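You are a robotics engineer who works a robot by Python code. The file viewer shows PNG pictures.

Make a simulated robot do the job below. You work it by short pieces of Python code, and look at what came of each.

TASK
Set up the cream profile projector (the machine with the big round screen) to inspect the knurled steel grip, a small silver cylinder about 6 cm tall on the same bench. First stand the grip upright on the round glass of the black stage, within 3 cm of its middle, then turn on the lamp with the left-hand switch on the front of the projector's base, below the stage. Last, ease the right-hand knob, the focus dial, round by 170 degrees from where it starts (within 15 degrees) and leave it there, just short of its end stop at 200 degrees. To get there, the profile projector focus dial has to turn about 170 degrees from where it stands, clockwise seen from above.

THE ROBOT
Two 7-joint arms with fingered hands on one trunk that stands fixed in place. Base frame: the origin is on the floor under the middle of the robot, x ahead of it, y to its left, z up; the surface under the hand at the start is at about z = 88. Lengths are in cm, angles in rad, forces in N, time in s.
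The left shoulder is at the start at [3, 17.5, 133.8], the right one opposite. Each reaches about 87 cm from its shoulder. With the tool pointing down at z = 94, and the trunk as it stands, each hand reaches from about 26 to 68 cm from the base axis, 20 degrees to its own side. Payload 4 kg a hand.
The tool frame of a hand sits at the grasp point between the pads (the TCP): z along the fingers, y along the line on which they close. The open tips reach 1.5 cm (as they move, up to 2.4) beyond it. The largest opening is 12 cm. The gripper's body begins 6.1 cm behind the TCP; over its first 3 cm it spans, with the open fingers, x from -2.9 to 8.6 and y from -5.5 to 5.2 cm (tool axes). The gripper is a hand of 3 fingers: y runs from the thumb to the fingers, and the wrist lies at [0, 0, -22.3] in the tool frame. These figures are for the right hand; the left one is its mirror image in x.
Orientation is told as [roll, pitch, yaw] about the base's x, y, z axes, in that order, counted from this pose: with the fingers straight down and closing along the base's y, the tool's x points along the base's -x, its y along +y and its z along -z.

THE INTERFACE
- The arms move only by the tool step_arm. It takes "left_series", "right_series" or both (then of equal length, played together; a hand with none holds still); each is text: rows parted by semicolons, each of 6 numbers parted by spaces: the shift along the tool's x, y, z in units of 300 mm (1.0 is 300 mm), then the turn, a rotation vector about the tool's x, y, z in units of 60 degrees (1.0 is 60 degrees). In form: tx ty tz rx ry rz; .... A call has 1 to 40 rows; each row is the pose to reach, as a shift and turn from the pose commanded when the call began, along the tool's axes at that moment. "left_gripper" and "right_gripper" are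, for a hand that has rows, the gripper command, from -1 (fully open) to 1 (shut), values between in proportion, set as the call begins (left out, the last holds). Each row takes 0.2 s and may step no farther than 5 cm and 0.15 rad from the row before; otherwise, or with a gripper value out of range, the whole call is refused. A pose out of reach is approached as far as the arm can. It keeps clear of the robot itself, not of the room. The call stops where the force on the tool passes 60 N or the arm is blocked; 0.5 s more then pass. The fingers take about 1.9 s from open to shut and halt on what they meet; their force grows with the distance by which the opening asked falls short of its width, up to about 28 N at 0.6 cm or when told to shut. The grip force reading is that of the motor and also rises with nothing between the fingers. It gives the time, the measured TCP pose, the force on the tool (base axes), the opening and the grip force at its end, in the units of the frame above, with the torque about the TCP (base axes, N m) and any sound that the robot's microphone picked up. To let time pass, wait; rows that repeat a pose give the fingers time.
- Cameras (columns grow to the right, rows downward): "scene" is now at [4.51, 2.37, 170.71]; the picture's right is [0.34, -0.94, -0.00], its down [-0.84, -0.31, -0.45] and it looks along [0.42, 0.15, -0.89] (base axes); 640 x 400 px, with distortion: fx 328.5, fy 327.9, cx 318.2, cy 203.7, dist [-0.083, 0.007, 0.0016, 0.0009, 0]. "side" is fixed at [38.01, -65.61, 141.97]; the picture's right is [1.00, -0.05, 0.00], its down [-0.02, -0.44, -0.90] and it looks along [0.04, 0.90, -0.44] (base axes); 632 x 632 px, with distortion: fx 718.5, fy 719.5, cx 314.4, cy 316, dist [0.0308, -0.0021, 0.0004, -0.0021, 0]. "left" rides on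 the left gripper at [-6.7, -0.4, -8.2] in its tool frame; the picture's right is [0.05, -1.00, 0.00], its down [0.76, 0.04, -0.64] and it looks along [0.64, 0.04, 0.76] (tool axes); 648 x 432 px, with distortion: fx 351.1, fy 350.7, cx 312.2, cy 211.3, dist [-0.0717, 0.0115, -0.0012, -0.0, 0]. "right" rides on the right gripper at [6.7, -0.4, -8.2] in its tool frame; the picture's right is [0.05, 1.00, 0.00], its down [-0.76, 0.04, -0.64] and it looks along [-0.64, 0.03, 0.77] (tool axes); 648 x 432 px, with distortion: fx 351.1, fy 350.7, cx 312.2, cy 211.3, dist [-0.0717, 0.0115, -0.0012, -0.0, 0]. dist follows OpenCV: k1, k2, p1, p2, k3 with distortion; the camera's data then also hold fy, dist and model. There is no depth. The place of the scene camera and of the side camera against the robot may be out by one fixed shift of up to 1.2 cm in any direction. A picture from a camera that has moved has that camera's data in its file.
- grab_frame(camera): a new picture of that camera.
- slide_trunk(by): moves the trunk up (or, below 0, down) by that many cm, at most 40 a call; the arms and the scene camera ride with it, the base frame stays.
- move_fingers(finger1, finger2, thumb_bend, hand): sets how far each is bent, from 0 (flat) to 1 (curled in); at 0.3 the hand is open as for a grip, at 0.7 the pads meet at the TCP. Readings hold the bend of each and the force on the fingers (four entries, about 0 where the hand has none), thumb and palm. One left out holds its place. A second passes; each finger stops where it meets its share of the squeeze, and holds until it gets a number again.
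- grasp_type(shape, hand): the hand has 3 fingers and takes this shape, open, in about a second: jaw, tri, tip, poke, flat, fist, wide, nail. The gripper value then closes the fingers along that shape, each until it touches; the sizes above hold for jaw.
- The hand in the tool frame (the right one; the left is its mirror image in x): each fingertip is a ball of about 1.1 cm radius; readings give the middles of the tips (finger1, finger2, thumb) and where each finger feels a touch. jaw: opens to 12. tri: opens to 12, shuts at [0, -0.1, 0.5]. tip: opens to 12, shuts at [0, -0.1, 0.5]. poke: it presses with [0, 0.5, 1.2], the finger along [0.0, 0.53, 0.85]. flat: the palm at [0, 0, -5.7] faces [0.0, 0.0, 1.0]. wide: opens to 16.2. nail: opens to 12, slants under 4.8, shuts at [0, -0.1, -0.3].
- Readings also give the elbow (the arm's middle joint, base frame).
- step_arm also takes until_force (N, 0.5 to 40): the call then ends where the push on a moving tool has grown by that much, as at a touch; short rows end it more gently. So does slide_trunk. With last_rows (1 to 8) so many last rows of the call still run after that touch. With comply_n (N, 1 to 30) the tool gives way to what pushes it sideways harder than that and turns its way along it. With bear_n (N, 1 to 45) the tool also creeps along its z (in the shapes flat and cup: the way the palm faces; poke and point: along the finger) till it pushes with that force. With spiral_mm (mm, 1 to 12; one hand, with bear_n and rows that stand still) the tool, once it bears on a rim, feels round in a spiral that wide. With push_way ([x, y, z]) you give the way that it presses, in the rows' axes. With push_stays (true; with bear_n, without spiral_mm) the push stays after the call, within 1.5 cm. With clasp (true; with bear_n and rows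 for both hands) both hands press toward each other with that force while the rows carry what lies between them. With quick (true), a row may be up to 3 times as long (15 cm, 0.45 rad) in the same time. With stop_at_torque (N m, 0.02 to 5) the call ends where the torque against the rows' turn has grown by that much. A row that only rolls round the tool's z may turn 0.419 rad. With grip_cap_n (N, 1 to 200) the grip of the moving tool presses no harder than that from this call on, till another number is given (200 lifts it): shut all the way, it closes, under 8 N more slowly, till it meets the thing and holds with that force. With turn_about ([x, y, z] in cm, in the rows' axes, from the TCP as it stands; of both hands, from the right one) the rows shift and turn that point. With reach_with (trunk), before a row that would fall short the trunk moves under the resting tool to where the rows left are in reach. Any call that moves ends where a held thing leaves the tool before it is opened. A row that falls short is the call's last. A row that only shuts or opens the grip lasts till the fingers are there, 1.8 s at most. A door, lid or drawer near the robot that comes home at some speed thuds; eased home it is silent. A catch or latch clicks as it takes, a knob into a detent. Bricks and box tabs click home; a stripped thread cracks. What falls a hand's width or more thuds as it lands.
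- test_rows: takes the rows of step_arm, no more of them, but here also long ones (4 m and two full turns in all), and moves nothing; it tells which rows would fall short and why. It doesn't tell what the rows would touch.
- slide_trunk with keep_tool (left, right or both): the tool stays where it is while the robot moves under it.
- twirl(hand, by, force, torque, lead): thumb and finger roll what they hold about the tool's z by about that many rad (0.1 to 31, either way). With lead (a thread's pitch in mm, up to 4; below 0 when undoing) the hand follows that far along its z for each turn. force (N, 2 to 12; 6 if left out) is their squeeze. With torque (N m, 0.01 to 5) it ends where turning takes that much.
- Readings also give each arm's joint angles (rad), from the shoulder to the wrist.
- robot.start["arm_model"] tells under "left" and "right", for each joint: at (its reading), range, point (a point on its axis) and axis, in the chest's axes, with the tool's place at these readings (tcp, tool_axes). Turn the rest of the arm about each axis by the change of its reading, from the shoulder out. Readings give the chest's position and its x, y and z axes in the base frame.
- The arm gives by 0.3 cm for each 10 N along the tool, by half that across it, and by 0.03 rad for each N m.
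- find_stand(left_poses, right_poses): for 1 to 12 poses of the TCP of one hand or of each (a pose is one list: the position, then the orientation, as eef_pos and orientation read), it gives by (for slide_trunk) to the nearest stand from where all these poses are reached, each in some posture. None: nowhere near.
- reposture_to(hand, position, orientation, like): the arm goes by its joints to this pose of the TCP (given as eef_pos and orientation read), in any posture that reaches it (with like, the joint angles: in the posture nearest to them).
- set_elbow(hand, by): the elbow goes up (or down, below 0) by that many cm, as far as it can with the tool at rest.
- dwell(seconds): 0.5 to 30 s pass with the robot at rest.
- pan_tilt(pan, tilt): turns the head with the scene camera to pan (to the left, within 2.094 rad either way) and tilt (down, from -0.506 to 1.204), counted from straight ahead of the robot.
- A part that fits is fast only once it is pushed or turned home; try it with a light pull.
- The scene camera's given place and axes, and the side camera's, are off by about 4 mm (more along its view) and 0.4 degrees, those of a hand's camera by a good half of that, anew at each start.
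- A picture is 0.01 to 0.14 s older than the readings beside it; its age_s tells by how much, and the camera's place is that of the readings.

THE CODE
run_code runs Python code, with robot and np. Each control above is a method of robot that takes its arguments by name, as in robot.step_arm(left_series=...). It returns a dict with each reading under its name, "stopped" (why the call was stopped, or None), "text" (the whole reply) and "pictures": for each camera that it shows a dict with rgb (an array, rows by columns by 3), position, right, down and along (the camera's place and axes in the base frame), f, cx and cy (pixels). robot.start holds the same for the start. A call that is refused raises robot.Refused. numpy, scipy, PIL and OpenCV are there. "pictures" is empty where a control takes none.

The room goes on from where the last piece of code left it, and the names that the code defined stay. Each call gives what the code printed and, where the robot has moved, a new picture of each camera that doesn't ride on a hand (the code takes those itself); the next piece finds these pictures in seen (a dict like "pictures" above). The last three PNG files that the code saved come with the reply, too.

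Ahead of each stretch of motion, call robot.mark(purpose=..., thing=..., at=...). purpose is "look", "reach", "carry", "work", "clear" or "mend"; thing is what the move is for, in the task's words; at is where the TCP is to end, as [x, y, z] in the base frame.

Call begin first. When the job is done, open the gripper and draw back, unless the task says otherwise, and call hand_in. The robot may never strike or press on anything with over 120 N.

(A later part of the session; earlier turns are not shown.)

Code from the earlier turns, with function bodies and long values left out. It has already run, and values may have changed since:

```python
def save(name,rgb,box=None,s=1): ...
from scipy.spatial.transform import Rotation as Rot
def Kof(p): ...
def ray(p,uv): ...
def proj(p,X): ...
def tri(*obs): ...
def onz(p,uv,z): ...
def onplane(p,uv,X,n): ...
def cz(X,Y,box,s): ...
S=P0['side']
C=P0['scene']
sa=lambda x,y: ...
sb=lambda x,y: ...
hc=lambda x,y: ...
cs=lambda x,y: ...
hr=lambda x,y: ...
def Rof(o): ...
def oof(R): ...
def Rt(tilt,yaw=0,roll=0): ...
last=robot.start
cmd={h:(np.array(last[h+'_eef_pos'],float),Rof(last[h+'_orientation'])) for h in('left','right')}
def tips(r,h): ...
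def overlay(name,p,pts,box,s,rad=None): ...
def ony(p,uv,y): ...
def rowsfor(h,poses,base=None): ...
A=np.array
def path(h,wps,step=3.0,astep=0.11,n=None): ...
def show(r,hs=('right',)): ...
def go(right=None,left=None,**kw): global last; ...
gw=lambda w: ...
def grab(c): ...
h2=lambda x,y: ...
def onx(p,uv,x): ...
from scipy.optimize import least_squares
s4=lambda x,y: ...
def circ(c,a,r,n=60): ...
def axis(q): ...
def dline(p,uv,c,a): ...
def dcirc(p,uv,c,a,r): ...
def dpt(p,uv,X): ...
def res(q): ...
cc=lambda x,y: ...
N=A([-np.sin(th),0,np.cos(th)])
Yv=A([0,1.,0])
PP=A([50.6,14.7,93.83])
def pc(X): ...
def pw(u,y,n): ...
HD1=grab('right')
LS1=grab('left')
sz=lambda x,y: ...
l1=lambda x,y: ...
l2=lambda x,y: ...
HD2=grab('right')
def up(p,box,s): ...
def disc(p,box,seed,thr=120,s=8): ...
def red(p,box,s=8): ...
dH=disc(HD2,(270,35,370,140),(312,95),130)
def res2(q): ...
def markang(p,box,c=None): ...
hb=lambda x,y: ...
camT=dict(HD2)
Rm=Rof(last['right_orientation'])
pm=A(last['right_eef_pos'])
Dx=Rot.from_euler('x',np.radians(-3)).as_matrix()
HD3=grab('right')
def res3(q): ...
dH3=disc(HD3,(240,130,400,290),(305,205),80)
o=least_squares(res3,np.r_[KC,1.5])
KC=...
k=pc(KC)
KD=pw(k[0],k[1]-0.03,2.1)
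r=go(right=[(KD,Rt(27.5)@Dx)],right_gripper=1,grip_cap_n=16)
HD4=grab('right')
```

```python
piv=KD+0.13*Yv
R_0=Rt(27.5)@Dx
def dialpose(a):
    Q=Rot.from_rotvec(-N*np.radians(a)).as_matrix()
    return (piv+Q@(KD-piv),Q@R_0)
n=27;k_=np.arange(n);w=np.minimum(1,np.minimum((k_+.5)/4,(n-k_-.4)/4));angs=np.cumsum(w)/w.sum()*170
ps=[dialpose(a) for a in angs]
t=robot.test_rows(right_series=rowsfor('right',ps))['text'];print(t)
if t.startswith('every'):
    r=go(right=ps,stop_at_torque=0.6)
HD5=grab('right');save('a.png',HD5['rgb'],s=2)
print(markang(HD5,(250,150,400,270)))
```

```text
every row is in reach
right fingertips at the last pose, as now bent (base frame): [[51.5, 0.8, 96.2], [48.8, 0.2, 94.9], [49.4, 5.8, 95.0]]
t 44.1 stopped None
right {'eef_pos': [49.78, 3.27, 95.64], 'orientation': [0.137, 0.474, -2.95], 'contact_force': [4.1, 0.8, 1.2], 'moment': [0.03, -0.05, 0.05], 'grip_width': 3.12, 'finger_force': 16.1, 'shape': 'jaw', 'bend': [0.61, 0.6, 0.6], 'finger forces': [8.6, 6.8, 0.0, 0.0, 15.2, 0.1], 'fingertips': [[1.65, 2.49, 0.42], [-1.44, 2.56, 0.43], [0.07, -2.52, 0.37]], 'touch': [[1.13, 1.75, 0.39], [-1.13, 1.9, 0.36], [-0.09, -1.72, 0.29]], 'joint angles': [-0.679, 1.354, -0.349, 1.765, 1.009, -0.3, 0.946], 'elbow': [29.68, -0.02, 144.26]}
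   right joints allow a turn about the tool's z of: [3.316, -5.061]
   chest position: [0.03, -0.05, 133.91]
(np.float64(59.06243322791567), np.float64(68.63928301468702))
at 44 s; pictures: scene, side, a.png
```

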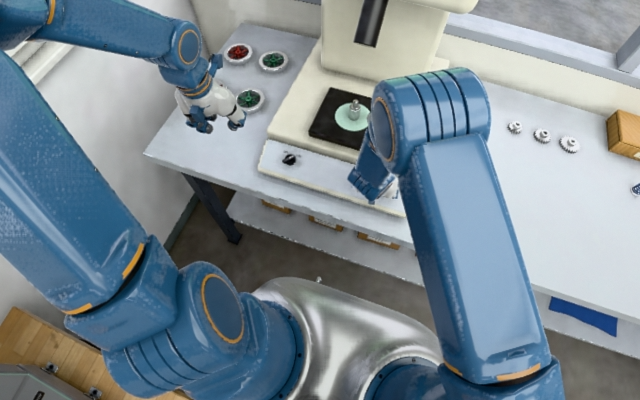

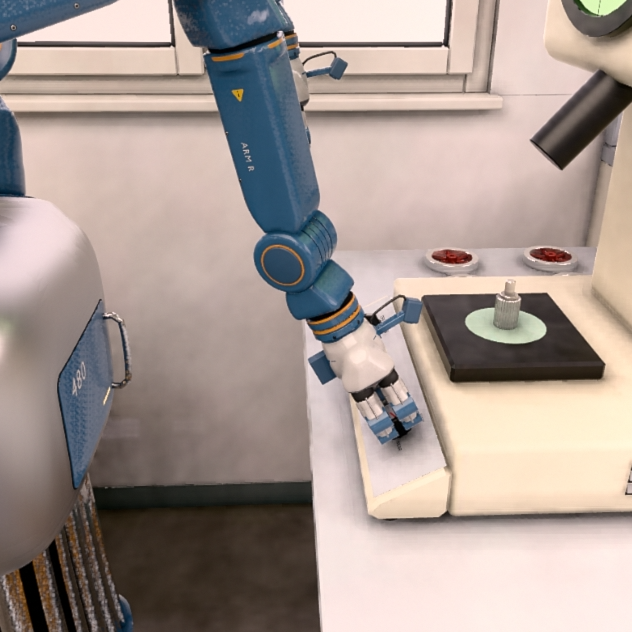

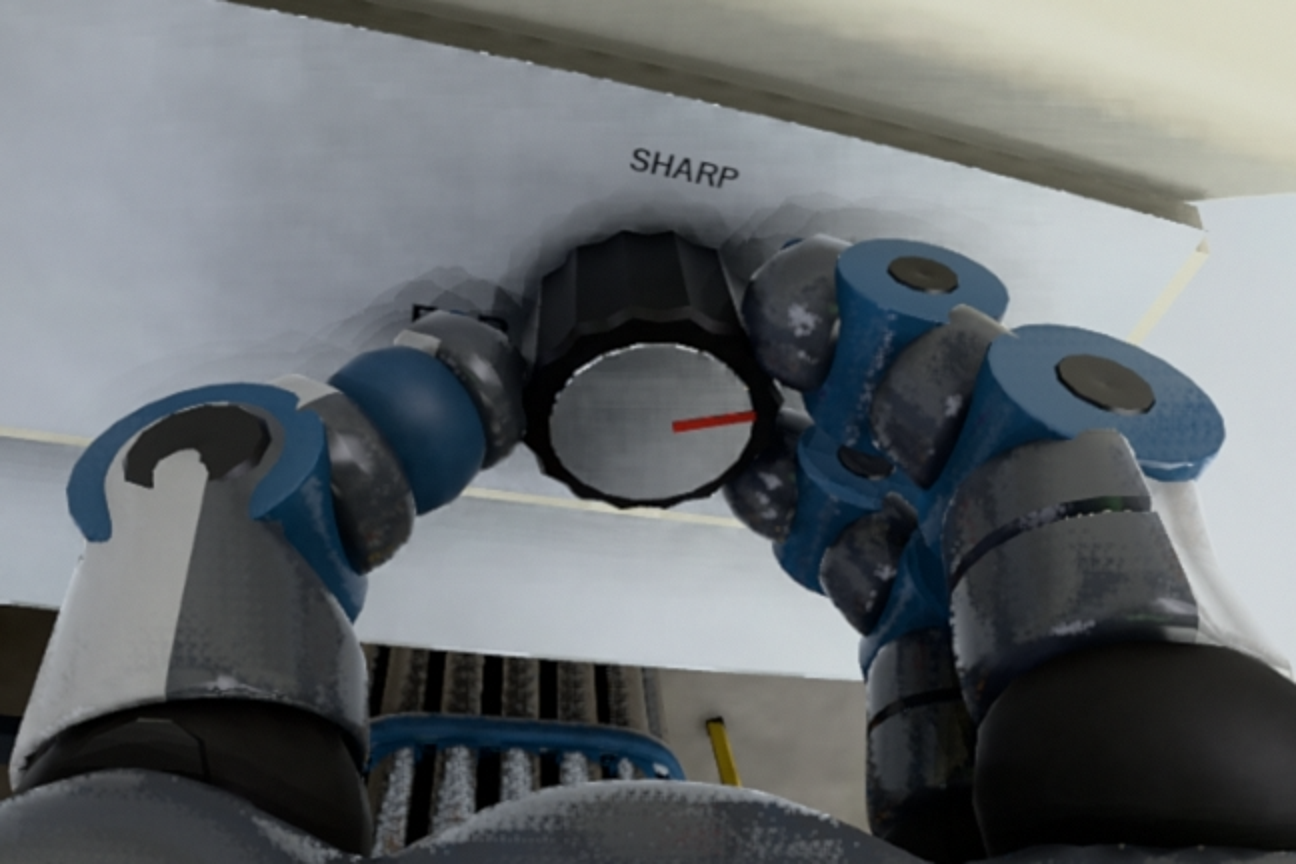

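```python
p0,R0_=cmd['right']
RP=A([42,-5,114.])
robot.mark(purpose='clear',thing='focus dial',at=list(map(float,RP)))
r=go(right=[cmd['right']],right_gripper=gw(6.0))
pr=path('right',[(p0+6*N,R0_),(RP,Rt(20,0,160))],step=2.8)
t=robot.test_rows(right_series=rowsfor('right',pr))['text'];print(t)
if t.startswith('every'):
    r=go(right=pr,left=[cmd['left']]*len(pr),right_gripper=-1,left_gripper=-1)
S8=grab('side');C8=grab('scene');HD6=grab('right')
save('a.png',S8['rgb'],(330,260,570,460),4)
save('b.png',C8['rgb'],(230,60,480,240),4)
save('c.png',HD6['rgb'],s=1.5)
print('side mark',markang(S8,(375,398,405,428)))
```

```text
t 45.5 stopped None
right {'eef_pos': [49.58, 3.22, 95.6], 'orientation': [0.14, 0.474, -2.947], 'contact_force': [-0.3, 0.2, 0.1], 'mean force': [1.2, 0.65, 0.58], 'moment': [0.02, -0.01, 0.01], 'grip_width': 5.91, 'finger_force': 0.2, 'shape': 'jaw', 'bend': [0.5, 0.5, 0.5], 'finger forces': [0.1, 0.1, 0.1, 0.0, 0.0, 0.0], 'fingertips': [[1.51, 4.01, 0.56], [-1.5, 4.0, 0.51], [-0.02, -4.21, 0.4]], 'joint angles': [-0.681, 1.354, -0.349, 1.77, 1.007, -0.3, 0.946], 'elbow': [29.68, -0.02, 144.26]}
   right joints allow a turn about the tool's z of: [3.316, -5.061]
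   chest position: [-0.01, -0.08, 133.91]
every row is in reach
right fingertips at the last pose, as now bent (base frame): [[44.8, -8.3, 114.4], [42.1, -9.3, 113.5], [40.8, -1.1, 113.1]]
t 48.0 stopped None
right {'eef_pos': [42.01, -5.17, 113.95], 'orientation': [0.122, 0.331, -2.775], 'contact_force': [-1.1, 0.0, -0.3], 'moment': [-0.01, 0.02, 0.02], 'grip_width': 11.9, 'finger_force': 0.1, 'shape': 'jaw', 'bend': [0.3, 0.3, 0.28], 'finger forces': [0.0, 0.1, 0.1, 0.0, 0.0, 0.1], 'fingertips': [[1.49, 7.1, 0.41], [-1.52, 6.98, 0.5], [0.06, -7.19, 0.29]], 'joint angles': [-1.068, 0.817, -0.829, 2.265, 1.0, 0.127, 0.654], 'elbow': [17.51, -4.49, 161.53]}
left {'eef_pos': [39.93, 36.9, 118.09], 'orientation': [-0.028, -0.171, 0.17], 'contact_force': [0.3, 0.4, 0.6], 'moment': [0.02, 0.0, 0.0], 'grip_width': 11.86, 'finger_force': 0.1, 'shape': 'jaw', 'bend': [0.3, 0.3, 0.31], 'finger forces': [0.1, 0.0, 0.0, 0.0, 0.0, 0.0], 'fingertips': [[-1.52, 6.82, 0.74], [1.5, 6.98, 0.51], [0.0, -7.11, 0.31]], 'joint angles': [0.714, 0.278, 0.297, 2.07, -0.607, 0.574, 1.747], 'elbow': [13.43, 34.79, 160.67]}
   left joints allow a turn about the tool's z of: [5.236, -2.793]
   right joints allow a turn about the tool's z of: [2.618, -5.934]
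   chest position: [-0.02, -0.09, 133.91]
side mark (np.float64(49.87285434217676), np.float64(70.26023047573412))
at 48 s; pictures: scene, side, a.png, b.png, c.png
```

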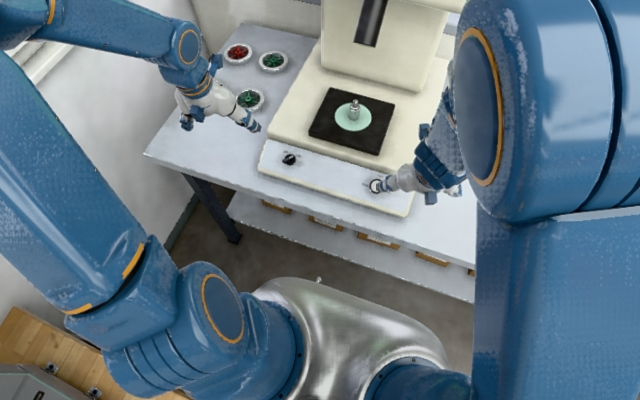

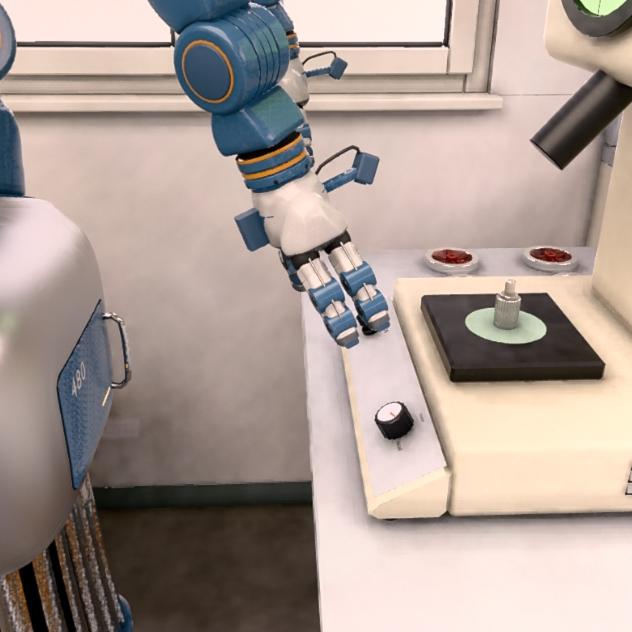

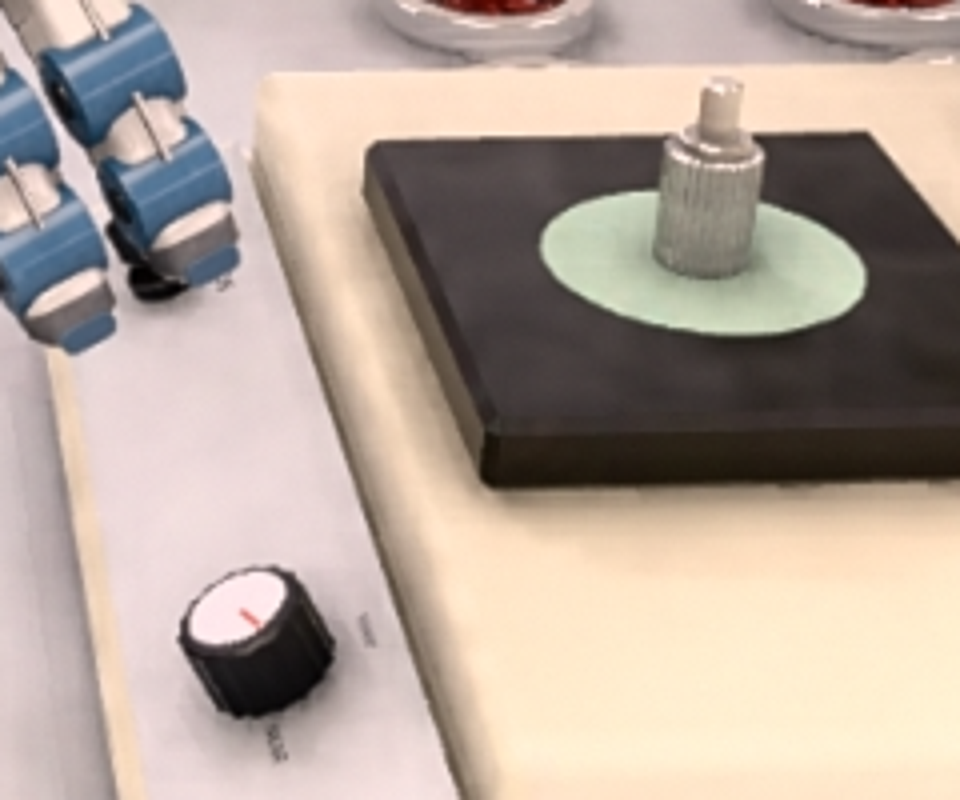

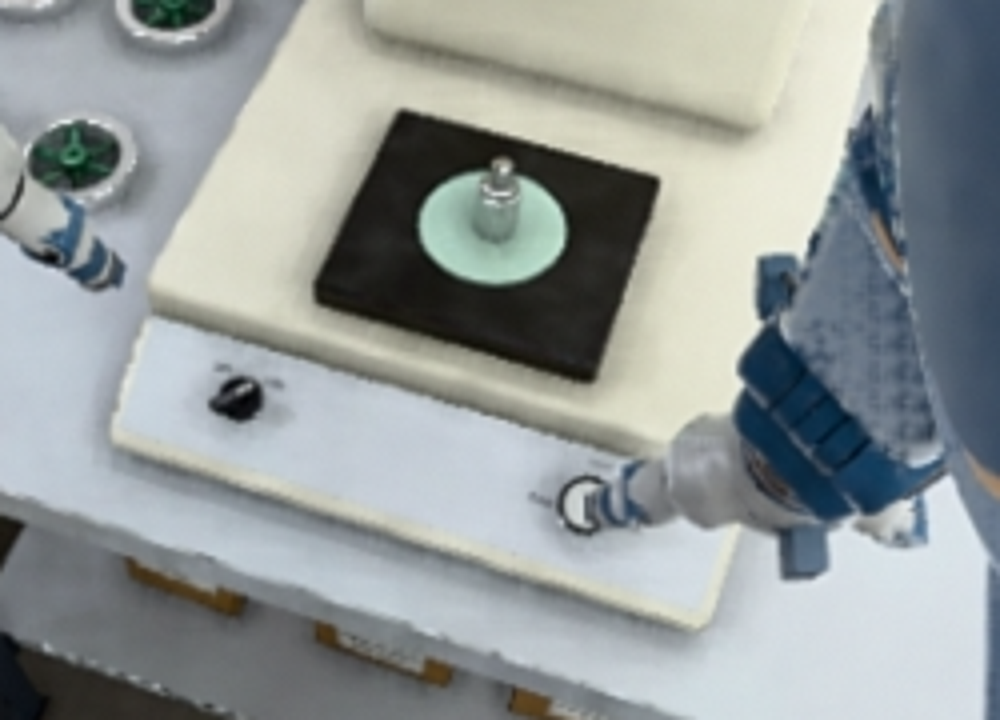

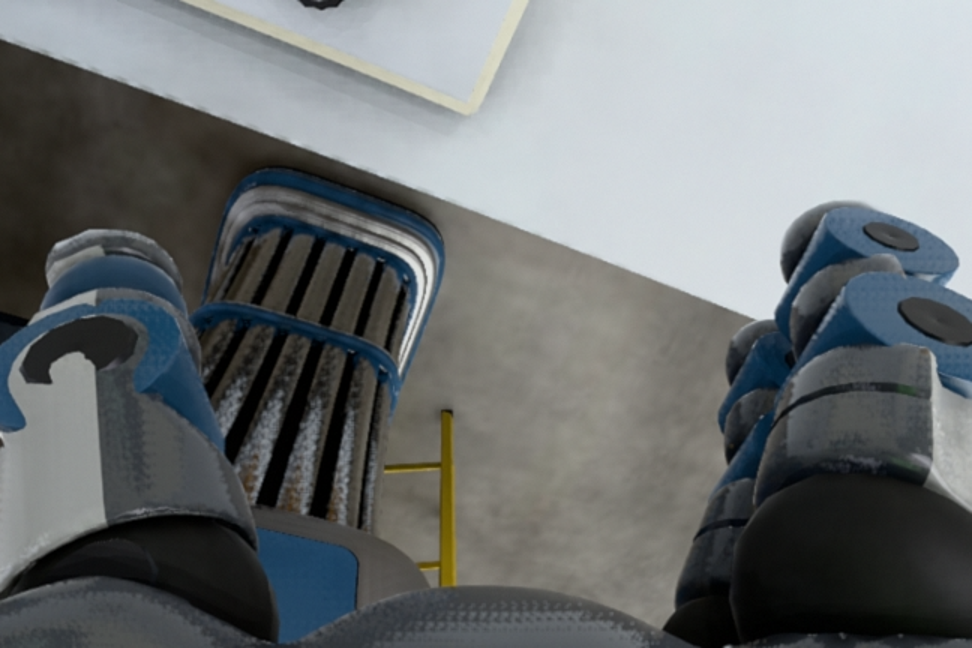

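```python
top,e=tri((S8,cz(722,83,(330,260),4)),(C8,cs(502,164)));gl,_=tri((S,(505.5,325)),(C,cs(493,227)))
print(top,e,gl,'offset',np.linalg.norm((top-gl)[:2]),'height',top[2]-gl[2])
```

```text
[ 65.85  14.7  107.19] [0.07, 0.07] [ 66.02  14.76 100.97] offset 0.17595328218208042 height 6.215899467186304
at 48 s; pictures: none, as the robot has not moved
```

Request:
hand_in()

```text
Handed in.
```

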